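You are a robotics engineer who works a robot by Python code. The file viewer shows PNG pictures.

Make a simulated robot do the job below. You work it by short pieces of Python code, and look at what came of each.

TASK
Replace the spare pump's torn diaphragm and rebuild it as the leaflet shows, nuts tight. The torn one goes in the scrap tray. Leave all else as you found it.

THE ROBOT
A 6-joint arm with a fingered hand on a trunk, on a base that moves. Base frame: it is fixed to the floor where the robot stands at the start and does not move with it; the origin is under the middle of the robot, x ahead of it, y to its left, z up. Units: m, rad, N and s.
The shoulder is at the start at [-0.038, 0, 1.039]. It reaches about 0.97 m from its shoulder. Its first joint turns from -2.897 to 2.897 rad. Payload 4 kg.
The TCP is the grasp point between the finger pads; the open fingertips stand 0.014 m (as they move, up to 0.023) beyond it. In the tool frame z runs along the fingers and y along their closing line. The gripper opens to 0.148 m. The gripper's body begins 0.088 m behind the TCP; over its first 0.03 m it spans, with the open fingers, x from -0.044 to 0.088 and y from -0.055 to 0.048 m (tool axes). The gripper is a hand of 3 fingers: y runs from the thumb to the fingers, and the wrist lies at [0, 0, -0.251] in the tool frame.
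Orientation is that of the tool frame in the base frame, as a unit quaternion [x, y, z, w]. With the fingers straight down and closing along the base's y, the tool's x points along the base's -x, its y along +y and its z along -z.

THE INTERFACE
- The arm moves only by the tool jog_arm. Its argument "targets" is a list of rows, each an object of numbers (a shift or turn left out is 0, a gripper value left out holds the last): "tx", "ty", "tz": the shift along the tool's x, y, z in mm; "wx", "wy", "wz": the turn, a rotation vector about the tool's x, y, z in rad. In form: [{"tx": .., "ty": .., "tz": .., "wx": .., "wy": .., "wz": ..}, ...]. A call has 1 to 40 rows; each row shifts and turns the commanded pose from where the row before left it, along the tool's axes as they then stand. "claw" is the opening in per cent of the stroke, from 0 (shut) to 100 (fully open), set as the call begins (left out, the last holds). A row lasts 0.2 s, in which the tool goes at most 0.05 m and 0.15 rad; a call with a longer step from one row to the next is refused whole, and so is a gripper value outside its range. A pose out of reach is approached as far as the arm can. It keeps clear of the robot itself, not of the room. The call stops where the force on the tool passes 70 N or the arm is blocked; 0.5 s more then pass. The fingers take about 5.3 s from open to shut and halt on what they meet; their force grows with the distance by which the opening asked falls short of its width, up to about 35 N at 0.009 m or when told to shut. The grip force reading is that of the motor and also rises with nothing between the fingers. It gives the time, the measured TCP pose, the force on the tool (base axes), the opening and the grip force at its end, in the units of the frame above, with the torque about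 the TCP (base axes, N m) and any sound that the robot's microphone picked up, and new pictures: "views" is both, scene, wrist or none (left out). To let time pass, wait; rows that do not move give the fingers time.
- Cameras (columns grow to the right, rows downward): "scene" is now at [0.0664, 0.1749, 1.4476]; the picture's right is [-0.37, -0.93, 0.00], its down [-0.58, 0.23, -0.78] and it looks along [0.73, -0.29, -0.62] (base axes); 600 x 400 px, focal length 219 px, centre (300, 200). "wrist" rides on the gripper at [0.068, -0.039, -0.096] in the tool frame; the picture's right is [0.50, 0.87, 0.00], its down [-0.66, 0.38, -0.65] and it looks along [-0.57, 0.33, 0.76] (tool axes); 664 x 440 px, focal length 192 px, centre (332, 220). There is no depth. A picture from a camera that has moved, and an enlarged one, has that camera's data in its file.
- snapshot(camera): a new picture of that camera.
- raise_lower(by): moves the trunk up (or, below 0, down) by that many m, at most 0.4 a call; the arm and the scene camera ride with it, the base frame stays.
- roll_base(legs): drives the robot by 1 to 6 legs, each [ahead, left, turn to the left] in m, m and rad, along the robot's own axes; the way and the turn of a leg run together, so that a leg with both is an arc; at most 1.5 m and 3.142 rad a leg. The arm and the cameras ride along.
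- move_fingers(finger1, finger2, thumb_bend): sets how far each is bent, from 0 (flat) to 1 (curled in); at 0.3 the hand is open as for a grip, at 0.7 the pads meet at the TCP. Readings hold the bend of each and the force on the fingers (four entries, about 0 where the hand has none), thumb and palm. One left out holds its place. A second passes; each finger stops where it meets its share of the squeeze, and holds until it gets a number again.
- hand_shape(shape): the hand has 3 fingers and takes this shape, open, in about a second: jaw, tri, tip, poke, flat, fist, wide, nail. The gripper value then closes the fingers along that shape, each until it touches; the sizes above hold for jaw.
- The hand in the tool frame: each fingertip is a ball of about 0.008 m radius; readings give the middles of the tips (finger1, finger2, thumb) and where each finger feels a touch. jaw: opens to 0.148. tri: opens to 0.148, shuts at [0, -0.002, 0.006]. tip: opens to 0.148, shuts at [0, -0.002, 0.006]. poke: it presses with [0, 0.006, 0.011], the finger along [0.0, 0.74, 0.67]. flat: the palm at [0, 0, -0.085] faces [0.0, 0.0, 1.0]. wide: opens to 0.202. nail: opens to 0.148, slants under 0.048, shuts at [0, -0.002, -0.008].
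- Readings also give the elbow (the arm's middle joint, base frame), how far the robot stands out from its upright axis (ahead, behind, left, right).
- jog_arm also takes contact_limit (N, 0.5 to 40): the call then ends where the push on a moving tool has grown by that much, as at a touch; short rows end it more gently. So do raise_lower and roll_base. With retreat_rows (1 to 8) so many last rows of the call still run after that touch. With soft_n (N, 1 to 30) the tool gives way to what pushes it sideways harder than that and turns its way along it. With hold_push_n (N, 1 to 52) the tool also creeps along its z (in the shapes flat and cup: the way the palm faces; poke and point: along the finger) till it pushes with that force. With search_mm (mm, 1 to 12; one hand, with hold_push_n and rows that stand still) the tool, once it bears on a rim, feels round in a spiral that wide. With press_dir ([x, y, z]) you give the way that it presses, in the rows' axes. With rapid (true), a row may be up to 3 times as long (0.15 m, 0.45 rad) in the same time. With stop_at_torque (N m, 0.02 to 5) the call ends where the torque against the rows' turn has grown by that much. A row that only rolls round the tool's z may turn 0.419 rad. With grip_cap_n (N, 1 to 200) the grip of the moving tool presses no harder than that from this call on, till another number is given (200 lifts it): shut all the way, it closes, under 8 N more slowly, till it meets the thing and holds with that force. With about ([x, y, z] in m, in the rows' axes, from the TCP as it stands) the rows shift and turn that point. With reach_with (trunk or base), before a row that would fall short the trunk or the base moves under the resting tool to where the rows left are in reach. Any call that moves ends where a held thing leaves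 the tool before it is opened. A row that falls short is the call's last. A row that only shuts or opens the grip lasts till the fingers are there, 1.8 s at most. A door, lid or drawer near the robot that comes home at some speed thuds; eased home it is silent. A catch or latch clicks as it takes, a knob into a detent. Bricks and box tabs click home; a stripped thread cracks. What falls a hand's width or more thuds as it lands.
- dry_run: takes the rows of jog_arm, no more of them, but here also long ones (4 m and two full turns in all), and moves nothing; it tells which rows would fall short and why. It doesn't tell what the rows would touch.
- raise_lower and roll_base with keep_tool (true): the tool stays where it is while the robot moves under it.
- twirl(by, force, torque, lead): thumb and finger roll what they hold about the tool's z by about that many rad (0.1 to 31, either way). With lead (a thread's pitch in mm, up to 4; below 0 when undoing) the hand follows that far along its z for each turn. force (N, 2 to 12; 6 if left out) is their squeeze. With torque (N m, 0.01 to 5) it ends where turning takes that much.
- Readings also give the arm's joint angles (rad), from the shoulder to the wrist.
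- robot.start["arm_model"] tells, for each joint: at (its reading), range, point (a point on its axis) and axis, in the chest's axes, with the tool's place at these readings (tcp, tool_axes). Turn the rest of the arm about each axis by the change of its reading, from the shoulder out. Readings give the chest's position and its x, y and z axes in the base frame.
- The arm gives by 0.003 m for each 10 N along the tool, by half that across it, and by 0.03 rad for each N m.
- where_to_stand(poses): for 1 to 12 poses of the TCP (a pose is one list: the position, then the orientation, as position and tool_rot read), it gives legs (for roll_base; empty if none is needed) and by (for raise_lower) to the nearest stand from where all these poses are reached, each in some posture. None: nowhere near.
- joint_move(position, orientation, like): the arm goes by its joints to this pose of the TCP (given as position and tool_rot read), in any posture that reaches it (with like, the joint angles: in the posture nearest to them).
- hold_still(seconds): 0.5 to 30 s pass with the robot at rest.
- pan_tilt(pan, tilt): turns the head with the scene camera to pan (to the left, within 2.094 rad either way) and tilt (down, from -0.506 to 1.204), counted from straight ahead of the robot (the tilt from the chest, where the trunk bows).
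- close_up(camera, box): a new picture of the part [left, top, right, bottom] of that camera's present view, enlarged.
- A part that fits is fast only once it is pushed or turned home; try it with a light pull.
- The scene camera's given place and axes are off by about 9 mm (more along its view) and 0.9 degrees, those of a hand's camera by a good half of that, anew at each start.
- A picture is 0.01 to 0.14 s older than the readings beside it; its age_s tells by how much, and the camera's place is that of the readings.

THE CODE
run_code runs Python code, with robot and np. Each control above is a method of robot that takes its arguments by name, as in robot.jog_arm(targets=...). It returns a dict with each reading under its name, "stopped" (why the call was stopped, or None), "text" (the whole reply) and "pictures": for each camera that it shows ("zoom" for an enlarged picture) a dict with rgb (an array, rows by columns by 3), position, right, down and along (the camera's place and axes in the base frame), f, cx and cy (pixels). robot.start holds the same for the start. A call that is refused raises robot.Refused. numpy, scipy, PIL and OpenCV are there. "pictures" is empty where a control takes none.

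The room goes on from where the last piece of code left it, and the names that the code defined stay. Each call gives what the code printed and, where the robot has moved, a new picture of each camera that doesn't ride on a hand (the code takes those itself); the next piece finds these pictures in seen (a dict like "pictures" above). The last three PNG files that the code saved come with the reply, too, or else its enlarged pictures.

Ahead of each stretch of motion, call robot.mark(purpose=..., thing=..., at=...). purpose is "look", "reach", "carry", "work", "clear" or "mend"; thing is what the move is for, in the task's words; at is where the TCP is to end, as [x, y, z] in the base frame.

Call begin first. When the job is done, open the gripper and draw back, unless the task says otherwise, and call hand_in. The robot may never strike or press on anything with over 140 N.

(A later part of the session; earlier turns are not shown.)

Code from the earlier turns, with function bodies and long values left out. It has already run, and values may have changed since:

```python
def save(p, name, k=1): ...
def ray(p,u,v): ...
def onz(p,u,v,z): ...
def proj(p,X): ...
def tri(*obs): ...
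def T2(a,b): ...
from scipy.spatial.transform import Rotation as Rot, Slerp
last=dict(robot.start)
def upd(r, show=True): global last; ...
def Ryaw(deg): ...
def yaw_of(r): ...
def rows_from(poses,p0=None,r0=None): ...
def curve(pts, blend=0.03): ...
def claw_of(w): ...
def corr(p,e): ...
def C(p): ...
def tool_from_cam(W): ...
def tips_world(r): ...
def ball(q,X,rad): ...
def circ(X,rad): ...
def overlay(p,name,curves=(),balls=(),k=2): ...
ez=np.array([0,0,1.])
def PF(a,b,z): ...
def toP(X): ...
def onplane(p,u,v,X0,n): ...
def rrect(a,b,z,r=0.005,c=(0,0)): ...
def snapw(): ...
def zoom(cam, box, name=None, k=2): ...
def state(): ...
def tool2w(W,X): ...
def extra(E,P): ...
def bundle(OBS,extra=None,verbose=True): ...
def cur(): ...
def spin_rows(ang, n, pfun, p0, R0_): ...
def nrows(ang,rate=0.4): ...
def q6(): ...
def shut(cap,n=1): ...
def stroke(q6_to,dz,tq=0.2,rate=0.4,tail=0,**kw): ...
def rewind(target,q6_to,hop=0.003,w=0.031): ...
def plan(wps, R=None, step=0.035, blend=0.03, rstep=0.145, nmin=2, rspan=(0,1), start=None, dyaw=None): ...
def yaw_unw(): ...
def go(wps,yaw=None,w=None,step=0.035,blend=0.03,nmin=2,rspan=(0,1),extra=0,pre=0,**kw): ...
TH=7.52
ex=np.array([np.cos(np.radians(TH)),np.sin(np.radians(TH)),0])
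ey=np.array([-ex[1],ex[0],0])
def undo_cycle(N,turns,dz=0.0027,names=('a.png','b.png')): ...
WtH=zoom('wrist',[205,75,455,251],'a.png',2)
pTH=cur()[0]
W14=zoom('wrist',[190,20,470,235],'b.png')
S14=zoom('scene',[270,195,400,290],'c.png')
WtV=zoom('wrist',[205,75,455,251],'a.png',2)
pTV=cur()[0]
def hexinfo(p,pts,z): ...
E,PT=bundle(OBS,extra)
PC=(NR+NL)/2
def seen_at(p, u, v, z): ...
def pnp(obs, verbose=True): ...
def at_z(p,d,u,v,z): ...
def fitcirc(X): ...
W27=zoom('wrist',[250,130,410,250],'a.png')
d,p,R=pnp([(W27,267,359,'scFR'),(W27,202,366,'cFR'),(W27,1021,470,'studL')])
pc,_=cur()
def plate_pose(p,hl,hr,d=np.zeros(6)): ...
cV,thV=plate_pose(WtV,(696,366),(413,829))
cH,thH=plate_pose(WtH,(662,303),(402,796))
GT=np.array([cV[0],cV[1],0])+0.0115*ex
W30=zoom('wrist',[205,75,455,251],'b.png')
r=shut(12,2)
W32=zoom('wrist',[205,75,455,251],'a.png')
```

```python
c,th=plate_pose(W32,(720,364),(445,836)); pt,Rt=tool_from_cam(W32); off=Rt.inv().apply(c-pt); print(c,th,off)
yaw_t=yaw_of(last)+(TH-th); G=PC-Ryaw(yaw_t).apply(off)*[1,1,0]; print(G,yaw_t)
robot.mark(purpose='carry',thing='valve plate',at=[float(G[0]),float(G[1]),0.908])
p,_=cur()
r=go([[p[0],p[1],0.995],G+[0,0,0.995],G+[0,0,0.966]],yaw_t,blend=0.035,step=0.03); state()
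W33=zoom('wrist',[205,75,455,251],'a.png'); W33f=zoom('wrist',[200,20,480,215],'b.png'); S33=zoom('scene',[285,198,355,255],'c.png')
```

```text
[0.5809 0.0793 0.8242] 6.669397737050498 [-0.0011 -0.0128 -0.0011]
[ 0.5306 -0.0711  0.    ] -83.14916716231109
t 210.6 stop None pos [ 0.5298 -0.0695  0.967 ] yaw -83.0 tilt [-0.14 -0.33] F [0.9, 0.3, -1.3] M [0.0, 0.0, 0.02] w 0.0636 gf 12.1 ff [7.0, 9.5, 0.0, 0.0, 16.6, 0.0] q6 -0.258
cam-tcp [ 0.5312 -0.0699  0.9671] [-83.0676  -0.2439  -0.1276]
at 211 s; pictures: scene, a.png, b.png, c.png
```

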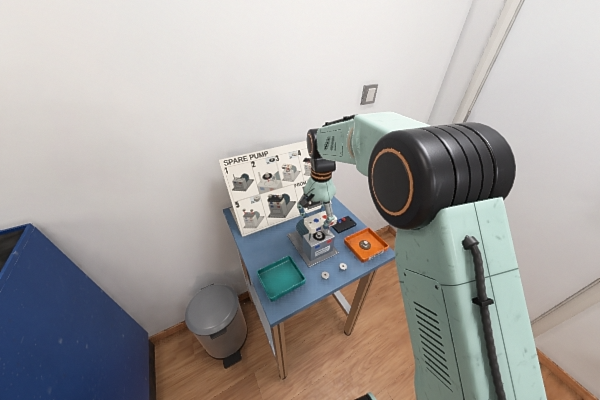

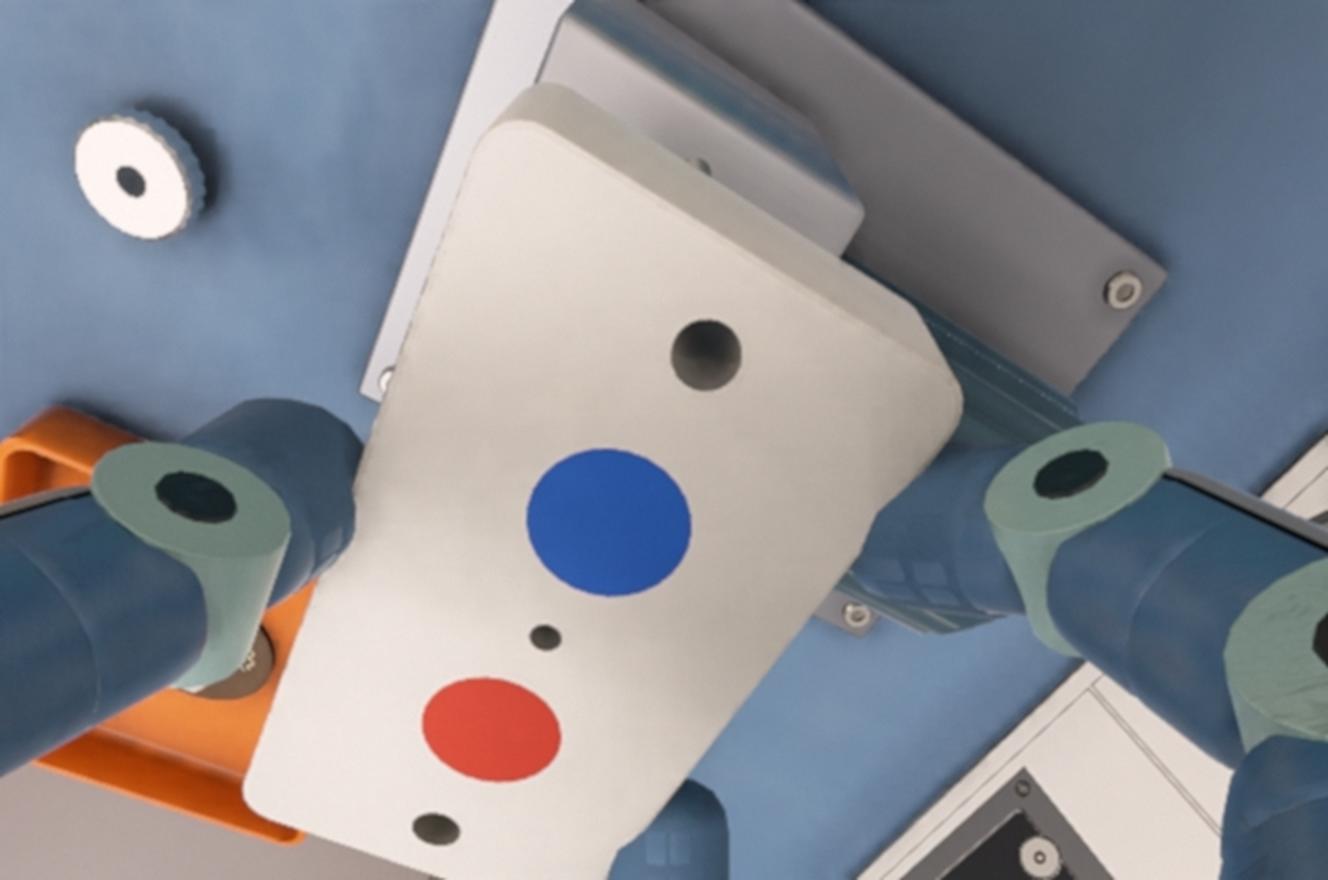

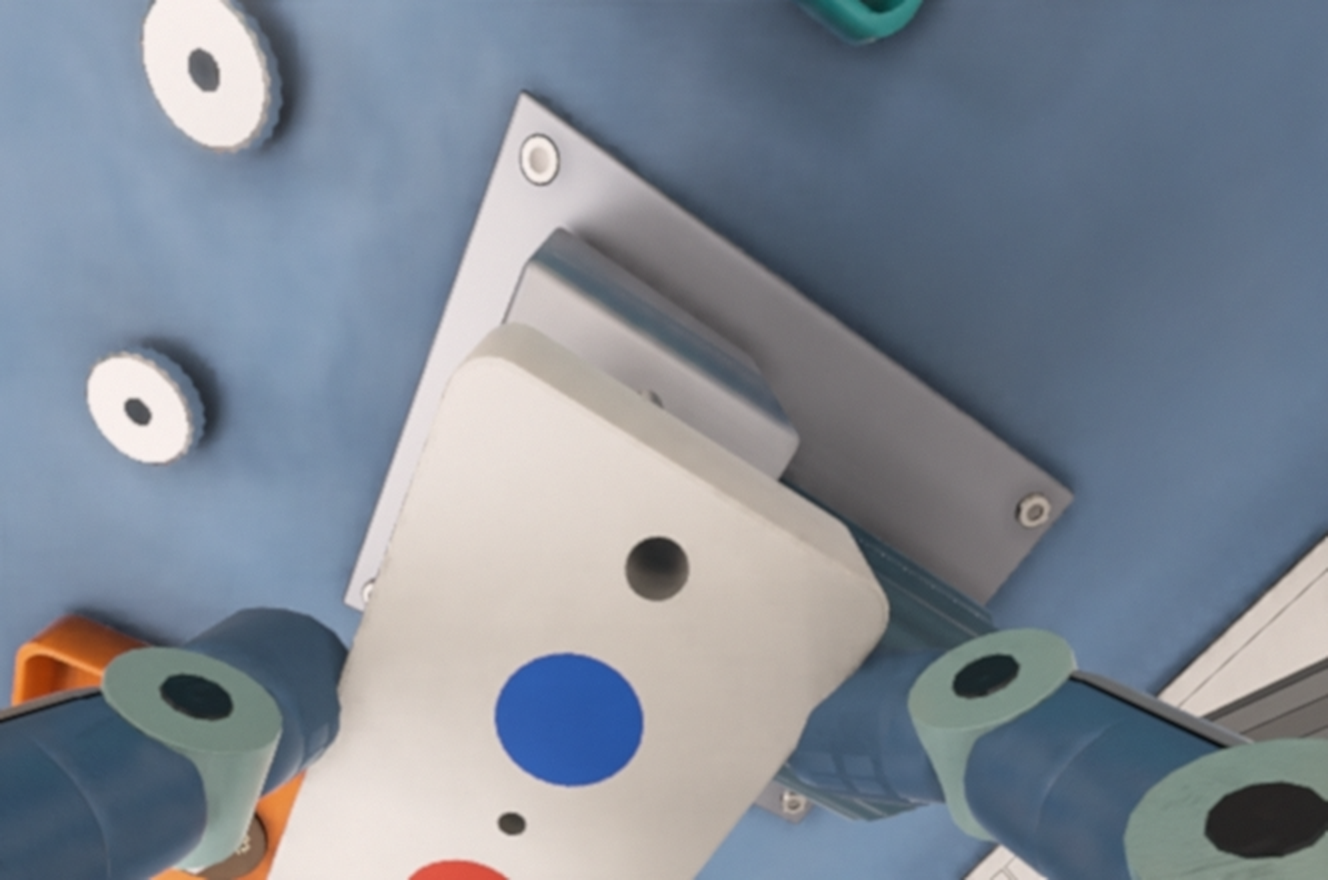

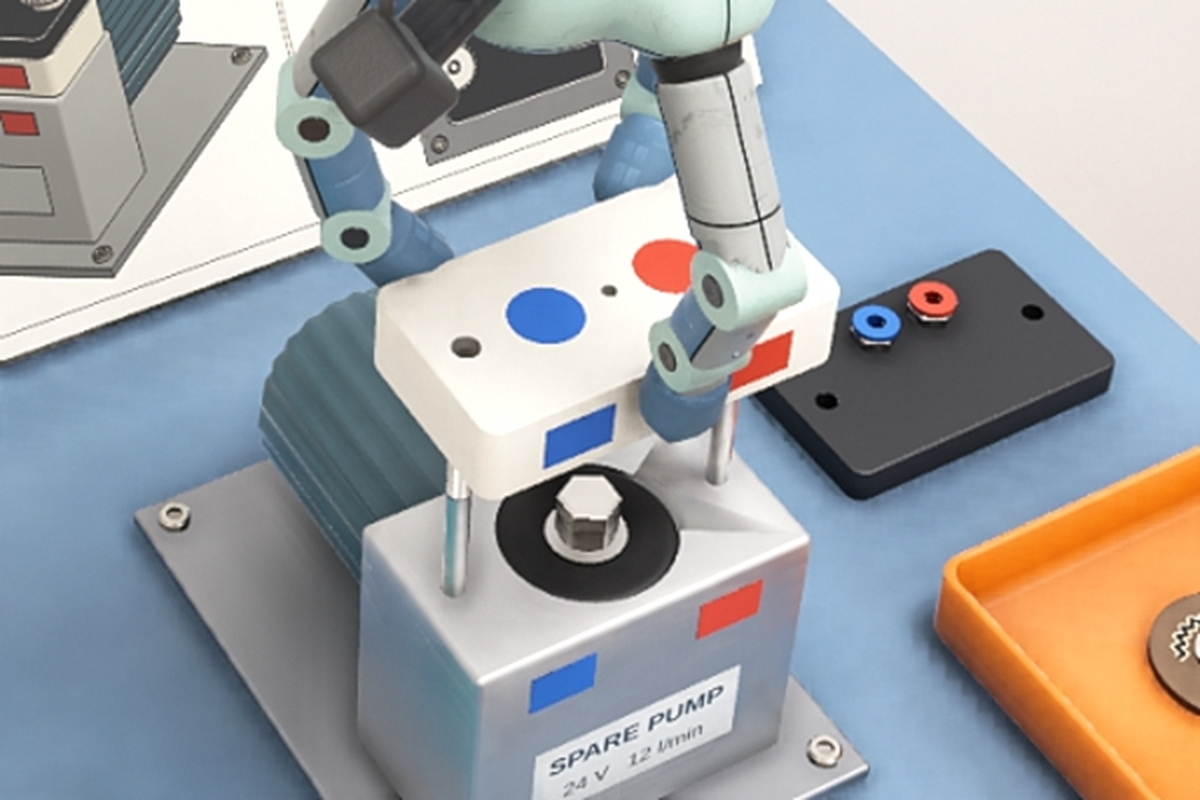

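```python
d,p,R=pnp([(W33f,539,160,'scFL'),(W33f,523,91,'cFL'),(W33,1125,291,'scBL'),(W33,1166,274,'cBL'),(W33,130,182,'tabNutR'),(W33f,204,70,'tabNutL'),(W33,857,616,'scBR'),(W33,360,393,'cFR'),(W33,1040,857,'lfL')])
c,th=plate_pose(W33,(706,355),(436,829),d); print('plate',toP(c),th)
q=corr(W33,E['w']+d)
for a,b in (((706,355),(466,347)),((545,637),(610,291))):
    X,e=tri((q,a[0]/2,a[1]/2),(C(S33),b[0]/2,b[1]/2)); print(toP(X),e)
print('scene at z',toP(onplane(S33,466,347,c,ez)),toP(onplane(S33,610,291,c,ez)))
print('scene check',proj(C(S33),PT['scFR'])*2,proj(C(S33),PT['scBL'])*2)
for z in (c[2]-0.001,c[2]+0.001): print(toP(at_z(W33,d,706,355,z)),toP(at_z(W33,d,436,829,z)))
# reference: the same measure while it sat on the studs
d0,_,_=pnp([(W14,574,118,'scFL'),(W14,412,554,'scFR'),(W14,1066,478,'scBL'),(W14,689,464,'studL'),(W14,474,853,'studR')])
print(toP(at_z(W14,d0,576,612,0.9085)),toP(onplane(S14,470,307,np.array([0,0,0.9085]),ez)))
```

```text
pnp d [-1.4206 -0.3135 -0.93    0.9446  1.2975  1.4201] res [-0.1 -0.2 -0.1  0.6  0.1  0.4  0.5  0.1  0.5  0.1 -0.4  0.2  0.3 -0.6
 -0.9 -1.   0.   0.1] tool [ 0.531  -0.0704  0.9676] [-83.1194  -0.0726  -0.0062]
plate [-0.0011  0.0007  0.9685] 7.748408360642312
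[-0.0013  0.0389  0.9689] [0.00011661759070968734, 0.00011661759070966548]
[-0.0012  0.0009  0.9687] [1.7591586311671876e-05, 1.75915863116732e-05]
scene at z [-0.0009  0.0388  0.9685] [-0.0009  0.0007  0.9685]
scene check [825.3728 749.4063] [173.132  513.4591]
[-0.001   0.0384  0.9675] [-0.0007 -0.0384  0.9675]
[-0.0014  0.039   0.9695] [-0.0011 -0.0362  0.9695]
pnp d [ 0.4101  0.3609 -0.8648  0.8902  0.9762  0.2323] res [-0.1 -0.2  0.6  0.3 -0.1 -0.2  0.2  0.2 -0.5 -0.1] tool [ 0.5352 -0.0726  0.944 ] [-82.5497  -0.0416   0.2258]
[ 0.     -0.0001  0.9085] [-0.0002 -0.0002  0.9085]
at 211 s; pictures: none, as the robot has not moved
```

```python
pc,Rc=cur(); tgt=pc+0.0011*ex-0.0009*ey
Rt=Rot.from_euler('z',-0.2,degrees=True)*Rc
zs=[0.005,0.0075,0.0095,0.0115,0.0135,0.016,0.020]+list(np.arange(0.025,0.056,0.005))+[0.058,0.060,0.062,0.064]
poses=[(pc+(tgt-pc)*0.6-ez*0.002,Rt)]+[(tgt-ez*z,Rt) for z in zs]
r=upd(robot.jog_arm(targets=rows_from(poses,pc,Rc),contact_limit=6)); state()
W34=zoom('wrist',[205,75,455,271],'a.png'); S34=zoom('scene',[285,205,355,262],'c.png'); print(r.get('touch'))
```

```text
t 215.1 stop stopped in row 19: the force on the tool changed by as much as was asked; the commanded pose now lies on the row's line, as far along as the tool got pos [ 0.5312 -0.0714  0.9073] yaw -83.3 tilt [-0.32 -0.02] F [0.8, 0.0, 1.7] M [0.08, 0.07, -0.01] w 0.0642 gf 12.3 ff [7.0, 9.6, 0.1, 0.1, 16.2, 0.0] q6 -0.26
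cam-tcp [ 0.532  -0.0715  0.9073] [-83.2341  -0.0475  -0.3446]
[[0.0296, 0.0109, 0.0045], [-0.0274, 0.0125, 0.0043], [0.0007, -0.0404, 0.0057]]
at 215 s; pictures: scene, a.png, c.png
```

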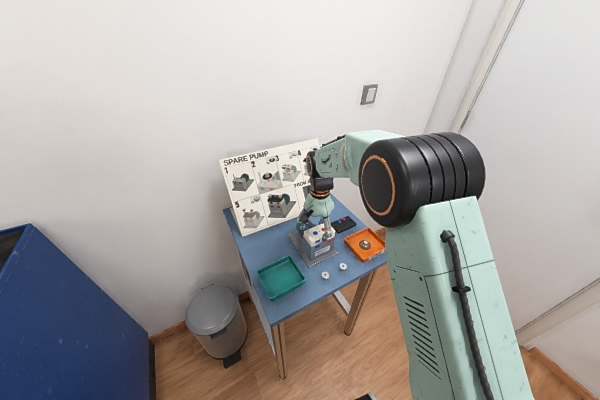

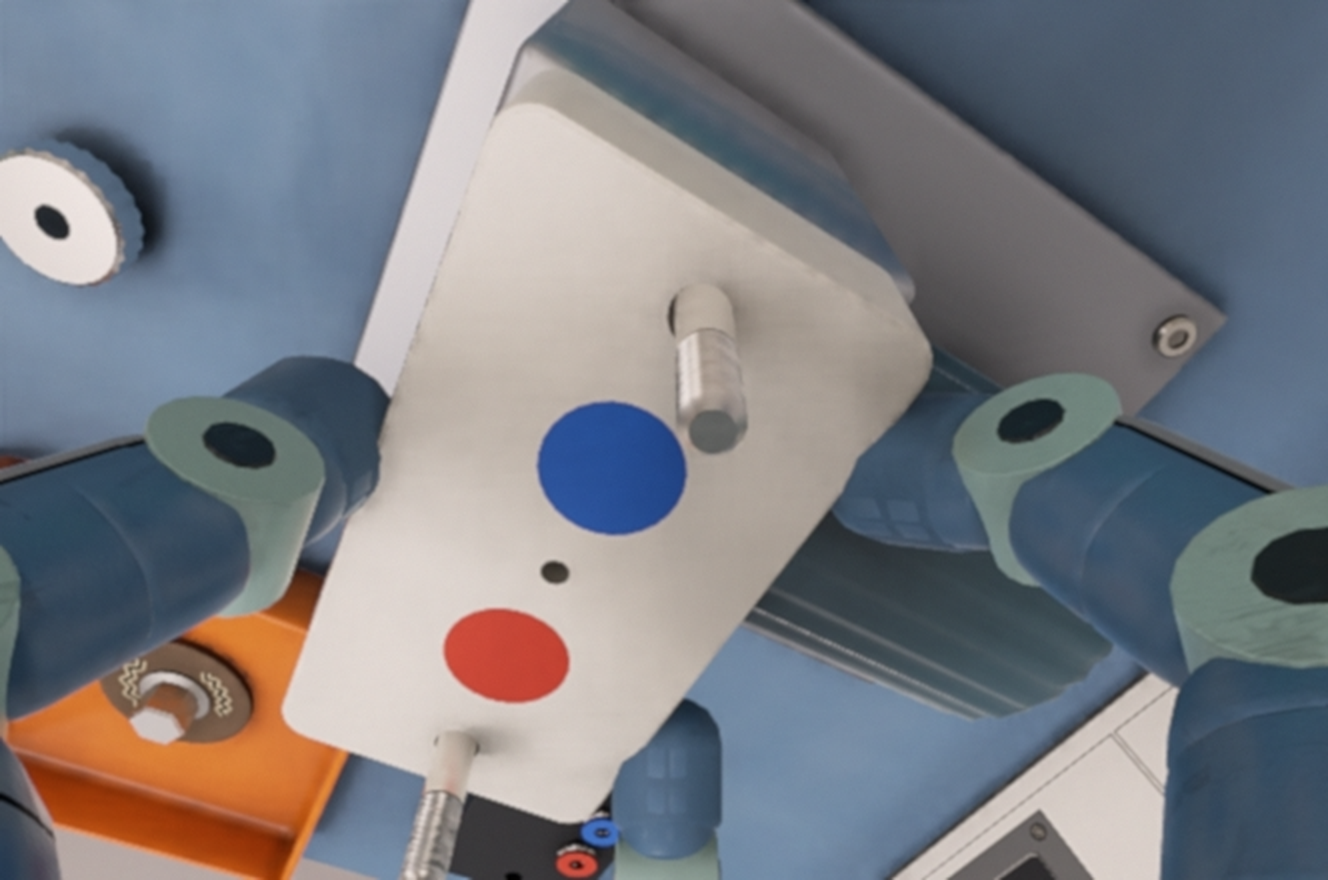

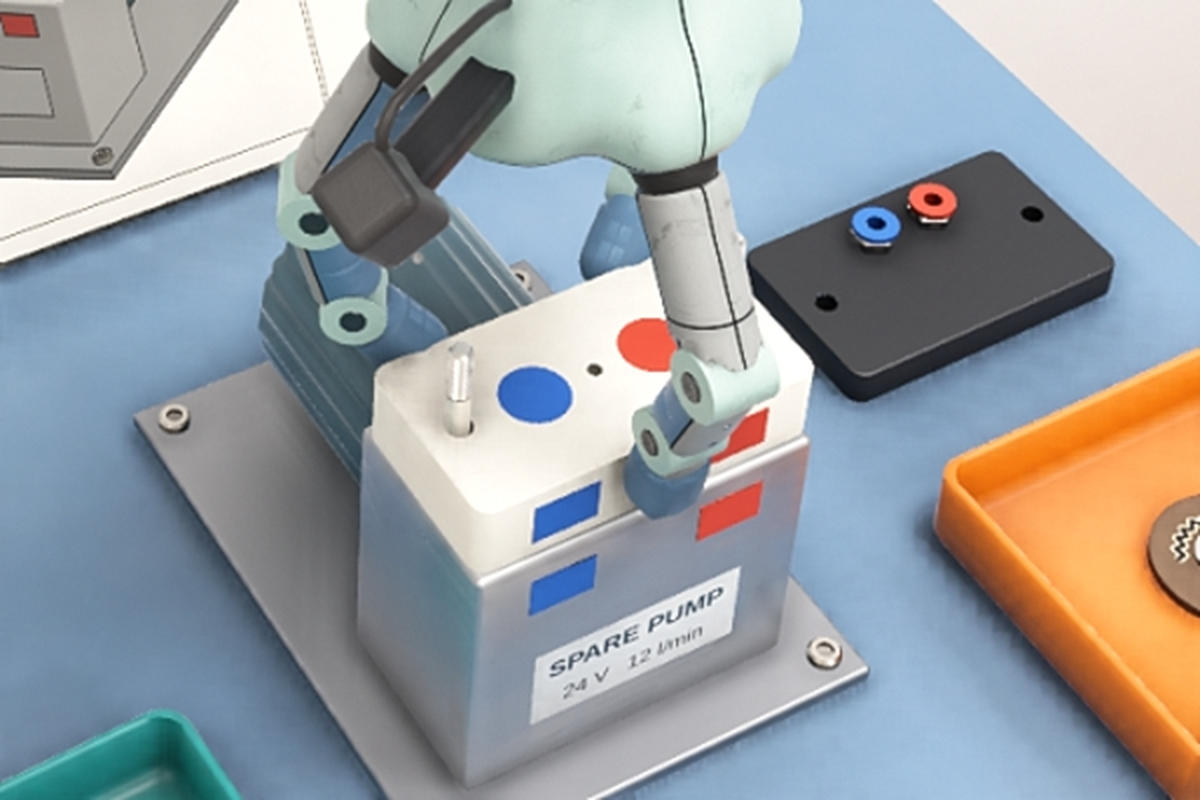

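```python
p,_=cur()
robot.mark(purpose='clear',thing='valve plate',at=[float(x) for x in p])
r=upd(robot.jog_arm(targets=[dict(tx=0.)],claw=claw_of(0.094)))
GT=np.array([cH[0],cH[1],0])+0.013*ex
robot.mark(purpose='reach',thing='pump head',at=[float(GT[0]),float(GT[1]),0.8162])
r=go([[p[0],p[1],0.985],GT+[0,0,0.985],GT+[0,0,0.842]],thH-90,blend=0.035,step=0.03); state()
W35=zoom('wrist',[205,75,455,251],'b.png'); S35=zoom('scene',[285,205,355,262],'c.png')
```

```text
t 216.2 stop None pos [ 0.5303 -0.0732  0.9064] yaw -83.1 tilt [-0.15 -0.17] F [-0.1, -0.5, 0.3] M [0.01, 0.0, -0.02] w 0.0935 gf 0.1 ff [0.0, 0.1, 0.1, 0.0, 0.1, 0.0] q6 -0.262
t 220.1 stop None pos [ 0.6138 -0.2266  0.8417] yaw -82.1 tilt [-0.08 -0.09] F [0.3, 0.7, 0.3] M [-0.01, -0.02, 0.0] w 0.0936 gf 0.0 ff [0.0, 0.1, 0.0, 0.0, 0.0, 0.1] q6 -0.497
cam-tcp [ 0.6144 -0.2256  0.8413] [-82.0541  -0.1095  -0.0704]
at 220 s; pictures: scene, b.png, c.png
```

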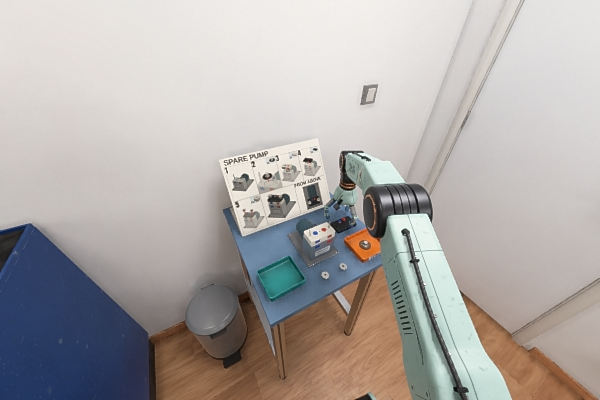

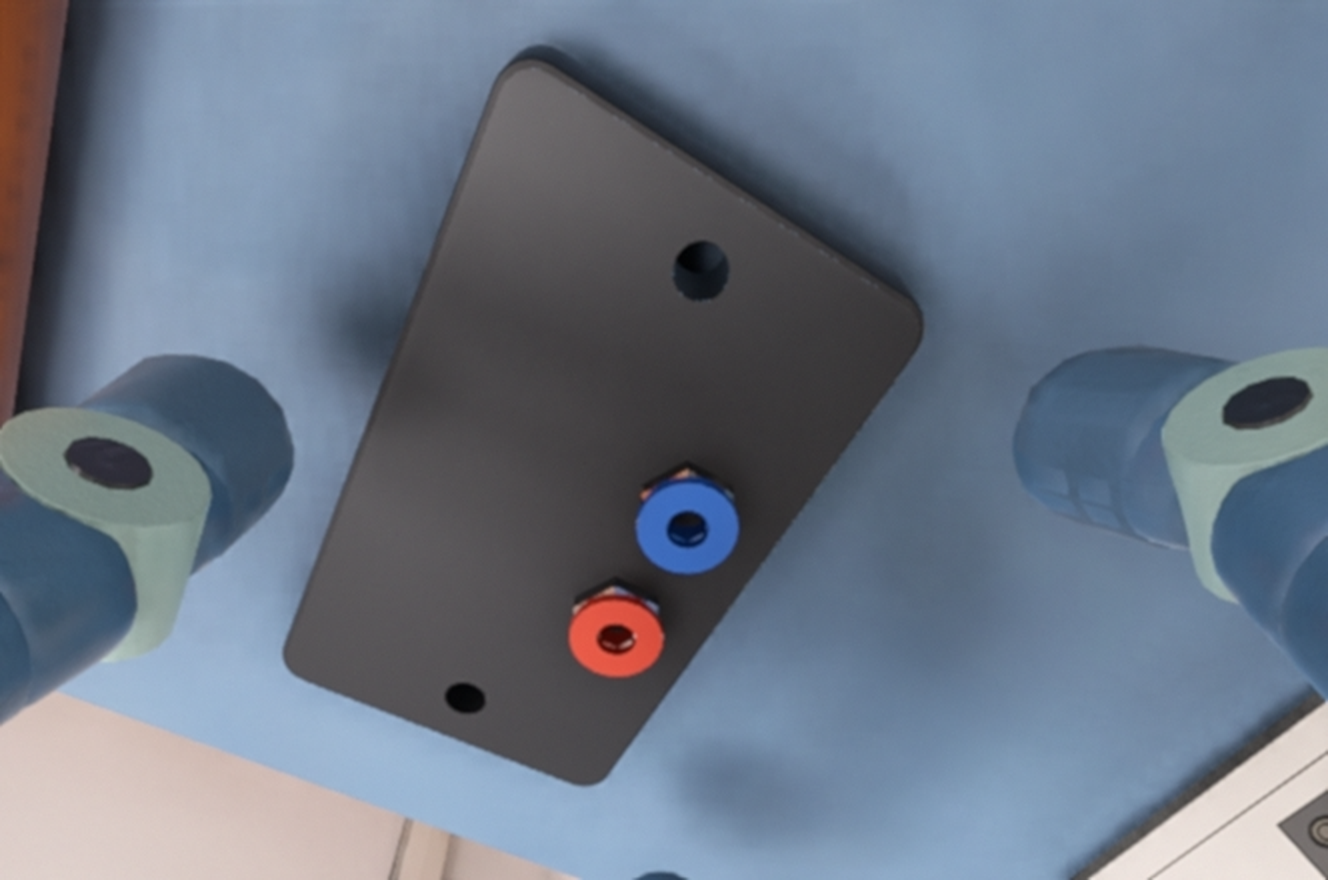

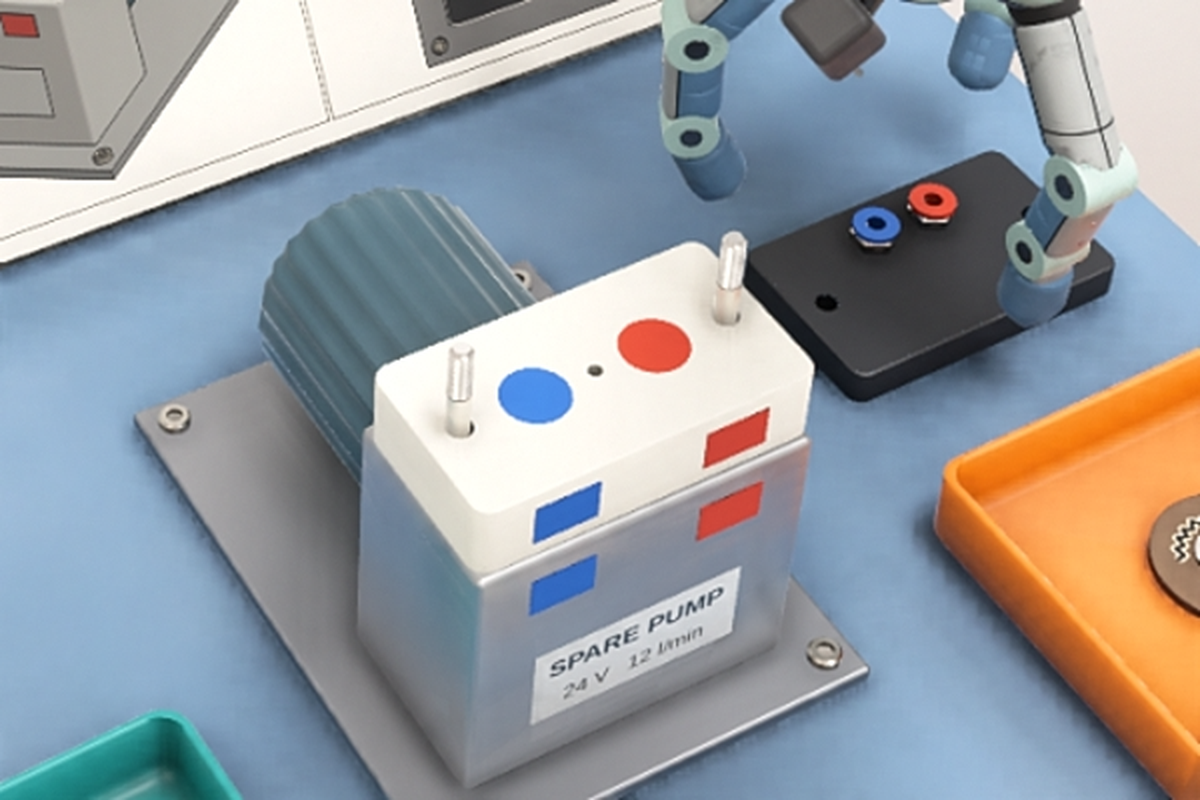

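```python
print(plate_pose(W35,(700,270),(465,698)))
r=go([GT+[0,0,0.8166]],thH-90,step=0.005,contact_limit=3); state(); print(r.get('touch'))
assert cur()[0][2]<0.8185
W36=zoom('wrist',[205,75,455,251],'b.png',1)
r=shut(12,2); state(); print(r.get('touch'),r['fingertips'],r.get('mean force'))
W37=zoom('wrist',[205,75,455,251],'a.png')
```

```text
(array([ 0.6009, -0.228 ,  0.8126]), np.float64(8.241300407027582))
t 221.8 stop None pos [ 0.615  -0.2276  0.8181] yaw -82.1 tilt [-0.08 -0.09] F [0.0, -0.3, 0.3] M [0.01, -0.01, -0.02] w 0.0936 gf 0.0 ff [0.0, 0.1, 0.0, 0.0, 0.1, 0.0] q6 -0.499
cam-tcp [ 0.6152 -0.2274  0.8177] [-82.1175  -0.1101  -0.028 ]
None
t 223.7 stop None pos [ 0.615  -0.2275  0.8185] yaw -82.1 tilt [-0.06 -0.25] F [0.1, -0.9, 0.4] M [0.01, -0.05, -0.01] w 0.0687 gf 11.8 ff [6.8, 6.7, 0.0, 0.0, 13.7, 0.1] q6 -0.499
cam-tcp [ 0.6152 -0.2274  0.8181] [-82.117  -0.2    -0.011]
[[0.0289, 0.016, 0.006], [-0.0284, 0.0168, 0.0061], [-0.0008, -0.0422, 0.0058]] [[0.0285, 0.0213, 0.0049], [-0.029, 0.0216, 0.005], [0.0008, -0.0468, 0.0056]] [-0.09, 0.09, 0.3]
at 224 s; pictures: scene, b.png, a.png
```

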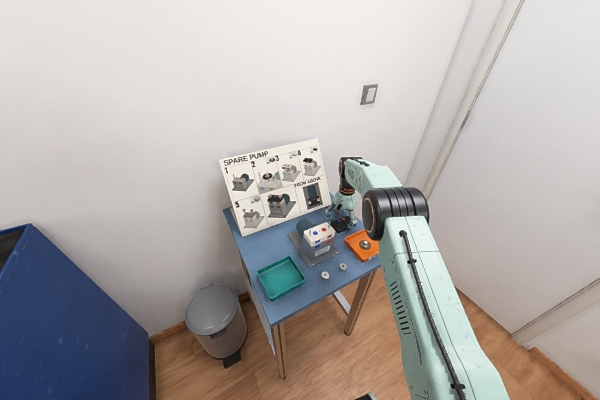

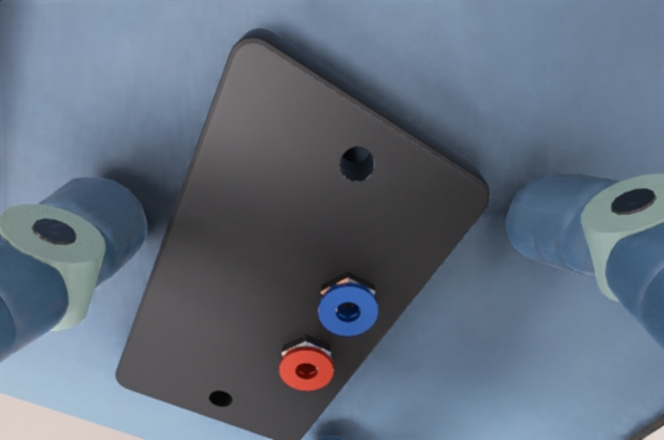

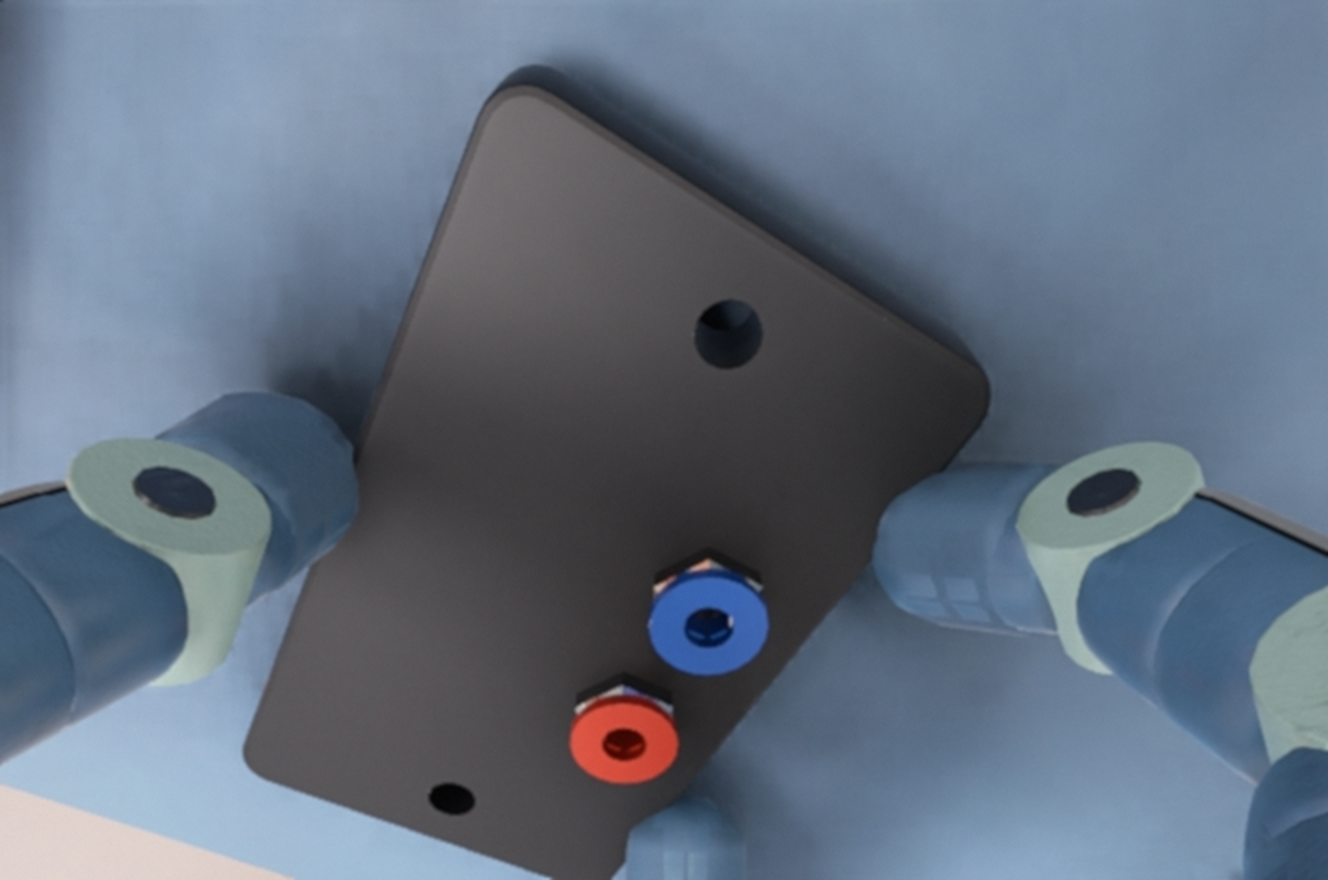

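```python
c,th=plate_pose(W37,(728,333),(452,799)); pt,Rt=tool_from_cam(W37); off=Rt.inv().apply(c-pt); print(c,th,off)
off=off+[0,-0.0013,0]
yaw_t=yaw_of(last)+(TH-th); G=PC-Ryaw(yaw_t).apply(off)*[1,1,0]; print(G,yaw_t)
robot.mark(purpose='carry',thing='pump head',at=[float(G[0]),float(G[1]),0.9245])
r=upd(robot.jog_arm(targets=[dict(tz=-3.),dict(tz=-6.),dict(tz=-6.)])); print(r.get('touch'),r['fingertips'])
W38=zoom('wrist',[205,75,455,251],'a.png')
```

```text
[ 0.6024 -0.2286  0.8135] 8.058163937753388 [ 0.0005 -0.013   0.0042]
[ 0.5323 -0.0723  0.    ] -82.67307818570634
t 224.6 stop None pos [ 0.613  -0.231   0.8342] yaw -82.1 tilt [-0.08 -0.09] F [-0.6, -0.6, -1.3] M [-0.02, 0.01, 0.01] w 0.066 gf 12.0 ff [9.2, 8.7, 0.0, 0.0, 12.1, 0.1] q6 -0.503
[[0.0256, 0.0167, 0.0121], [-0.0264, 0.016, 0.0132], [-0.0007, -0.0413, 0.0063]] [[0.0252, 0.0198, 0.0033], [-0.0253, 0.0212, 0.0039], [-0.0001, -0.0461, 0.0053]]
at 225 s; pictures: scene, a.png
```

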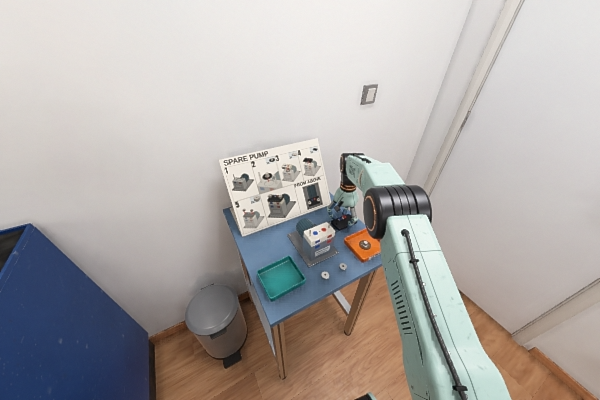

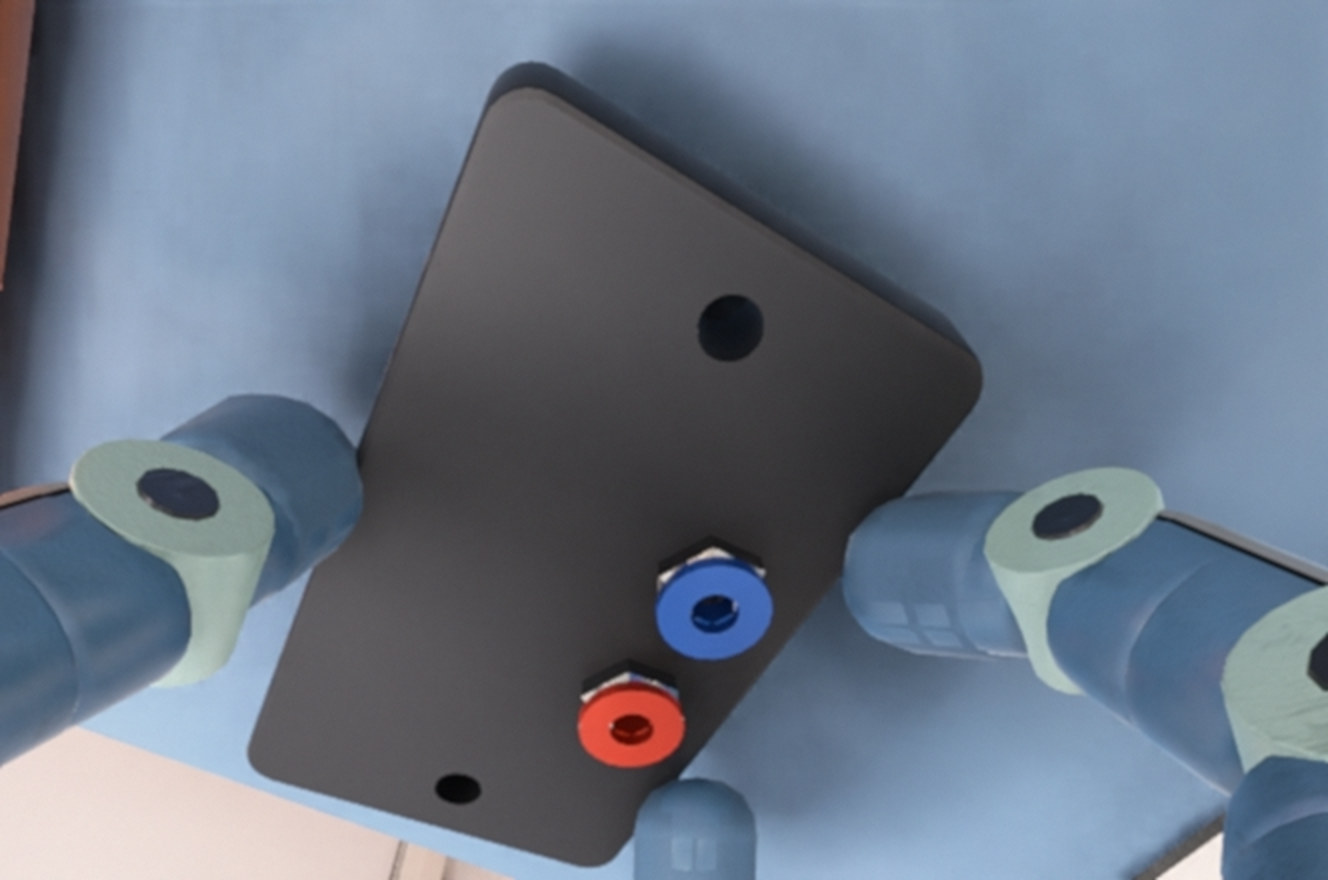

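```python
p,_=cur()
robot.mark(purpose='mend',thing='pump head',at=[float(p[0]),float(p[1]),0.816])
r=upd(robot.jog_arm(targets=[dict(tz=4.),dict(tz=4.),dict(tz=3.),dict(tz=2.),dict(tz=1.5)],contact_limit=6)); state(); print(r.get('touch'))
zoom('wrist',[205,75,455,251],'a.png',1)
r=upd(robot.jog_arm(targets=[dict(tx=0.)],claw=claw_of(0.088))); state()
W39=zoom('wrist',[205,75,455,251],'b.png')
```

```text
t 226.4 stop stopped in row 5: the force on the tool changed by as much as was asked; the commanded pose now lies on the row's line, as far along as the tool got pos [ 0.6151 -0.2281  0.8224] yaw -82.1 tilt [ 0.1  -0.24] F [-0.2, -0.1, 1.3] M [-0.03, -0.05, -0.01] w 0.0663 gf 11.7 ff [9.6, 9.4, 0.0, 0.0, 13.0, 0.0] q6 -0.501
cam-tcp [ 0.615  -0.2292  0.8227] [-82.1168  -0.204    0.0816]
[[0.0258, 0.0161, 0.0124], [-0.0255, 0.0162, 0.012], [0.001, -0.0408, 0.0061]]
t 227.5 stop None pos [ 0.6149 -0.2281  0.8222] yaw -82.1 tilt [-0.08 -0.09] F [-0.6, -0.8, 0.3] M [-0.01, -0.01, 0.01] w 0.0876 gf 0.2 ff [0.0, 0.0, 0.0, 0.0, 0.0, 0.0] q6 -0.501
cam-tcp [ 0.6148 -0.2292  0.8225] [-82.1184  -0.0953  -0.0361]
at 228 s; pictures: scene, a.png, b.png
```

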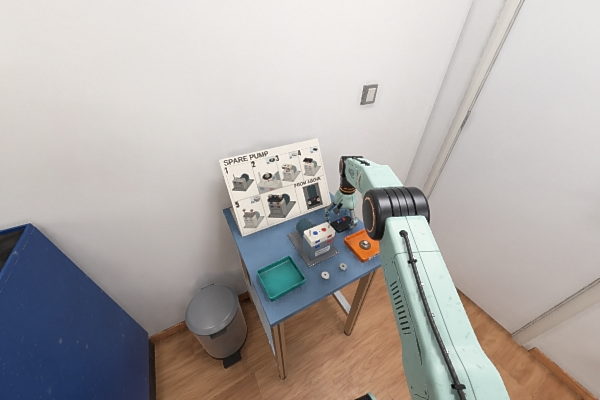

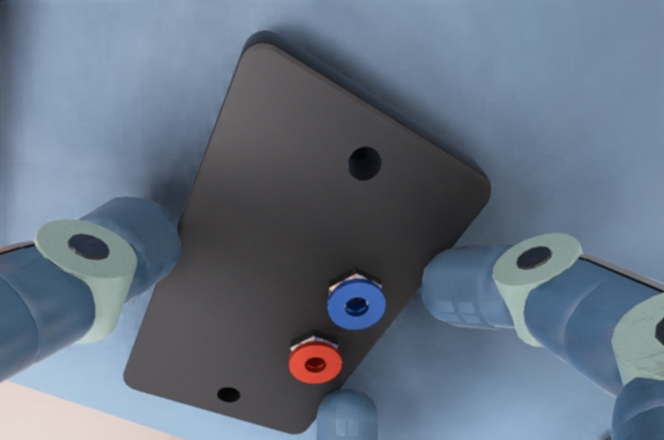

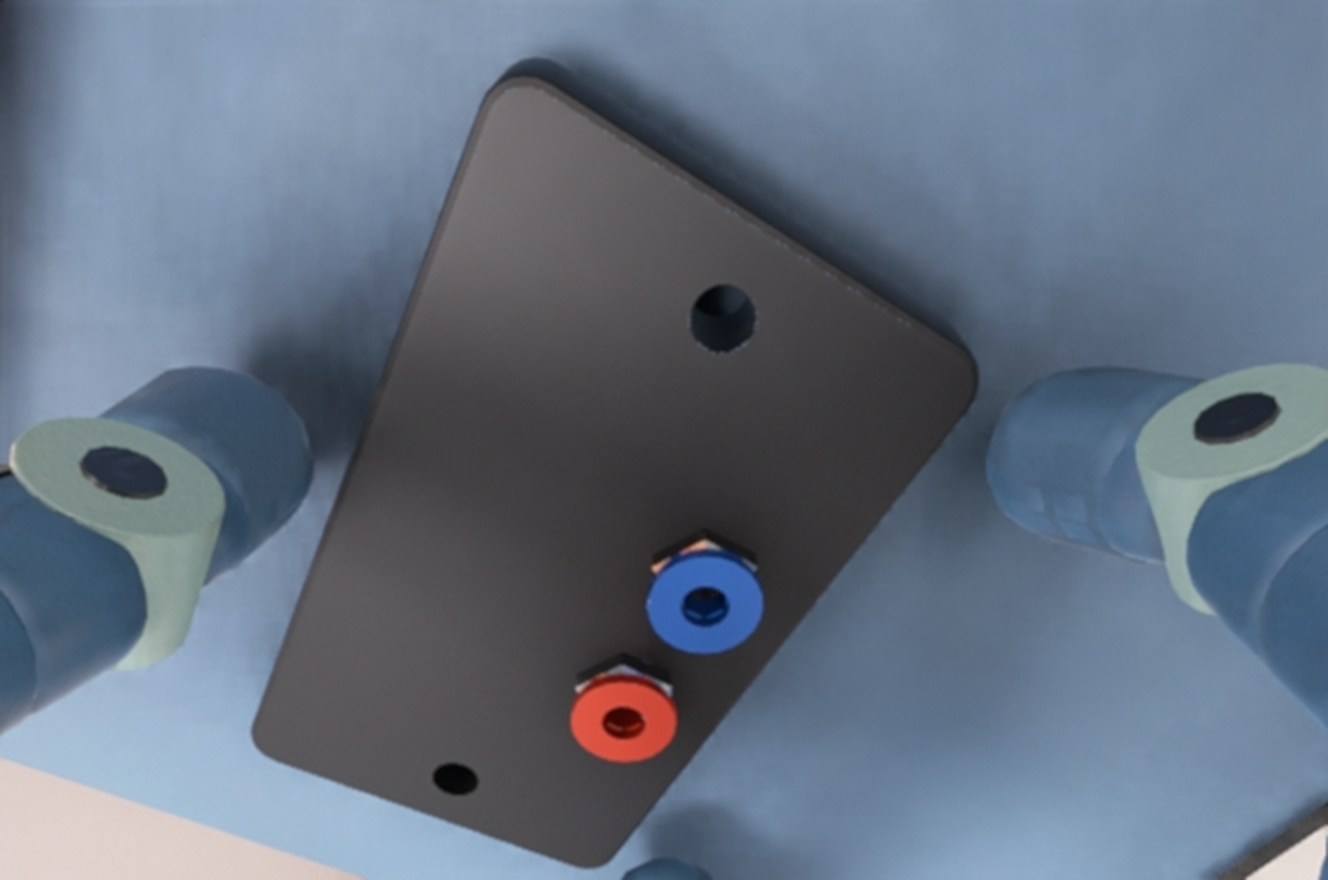

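```python
c,th=plate_pose(W39,(723,318),(455,779)); pt,Rt=tool_from_cam(W39); print(c,th,Rt.inv().apply(c-pt))
r=upd(robot.jog_arm(targets=[dict(tz=2.5),dict(tz=2.5),dict(tz=1.5),dict(tz=1.),dict(tz=.7),dict(tz=.5)],contact_limit=3)); state(); print(r.get('touch'))
W40=zoom('wrist',[205,75,455,251],'a.png')
if cur()[0][2]<0.8157:
    r=shut(12,2); state(); print(r.get('touch'),r['fingertips'],r.get('mean force'))
    W41=zoom('wrist',[205,75,455,251],'b.png')
```

```text
[ 0.6014 -0.2318  0.8144] 8.123330766572526 [ 0.0004 -0.0133  0.0083]
t 229.4 stop stopped in row 6: the force on the tool changed by as much as was asked; the commanded pose now lies on the row's line, as far along as the tool got pos [ 0.6148 -0.2296  0.8154] yaw -82.1 tilt [ 0.25 -0.06] F [0.3, 0.0, 1.3] M [0.04, 0.01, 0.02] w 0.0878 gf 0.1 ff [0.1, 0.1, 0.0, 0.0, 0.0, 0.1] q6 -0.504
cam-tcp [ 0.6158 -0.2298  0.8147] [-82.1394  -0.0865   0.2202]
None
t 231.1 stop None pos [ 0.6149 -0.2296  0.8153] yaw -82.1 tilt [ 0.17 -0.15] F [0.2, -0.1, 0.2] M [-0.01, 0.02, 0.01] w 0.0703 gf 11.8 ff [8.0, 7.2, 0.0, 0.0, 15.0, 0.0] q6 -0.503
cam-tcp [ 0.6159 -0.2298  0.8146] [-82.1383  -0.1543   0.1435]
[[0.0318, 0.0152, 0.0053], [-0.0306, 0.0157, 0.0052], [0.0004, -0.0417, 0.0057]] [[0.0308, 0.0219, 0.0048], [-0.0308, 0.0206, 0.0049], [0.0003, -0.0481, 0.0061]] [-0.1, -0.05, 0.44]
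at 231 s; pictures: scene, a.png, b.png
```

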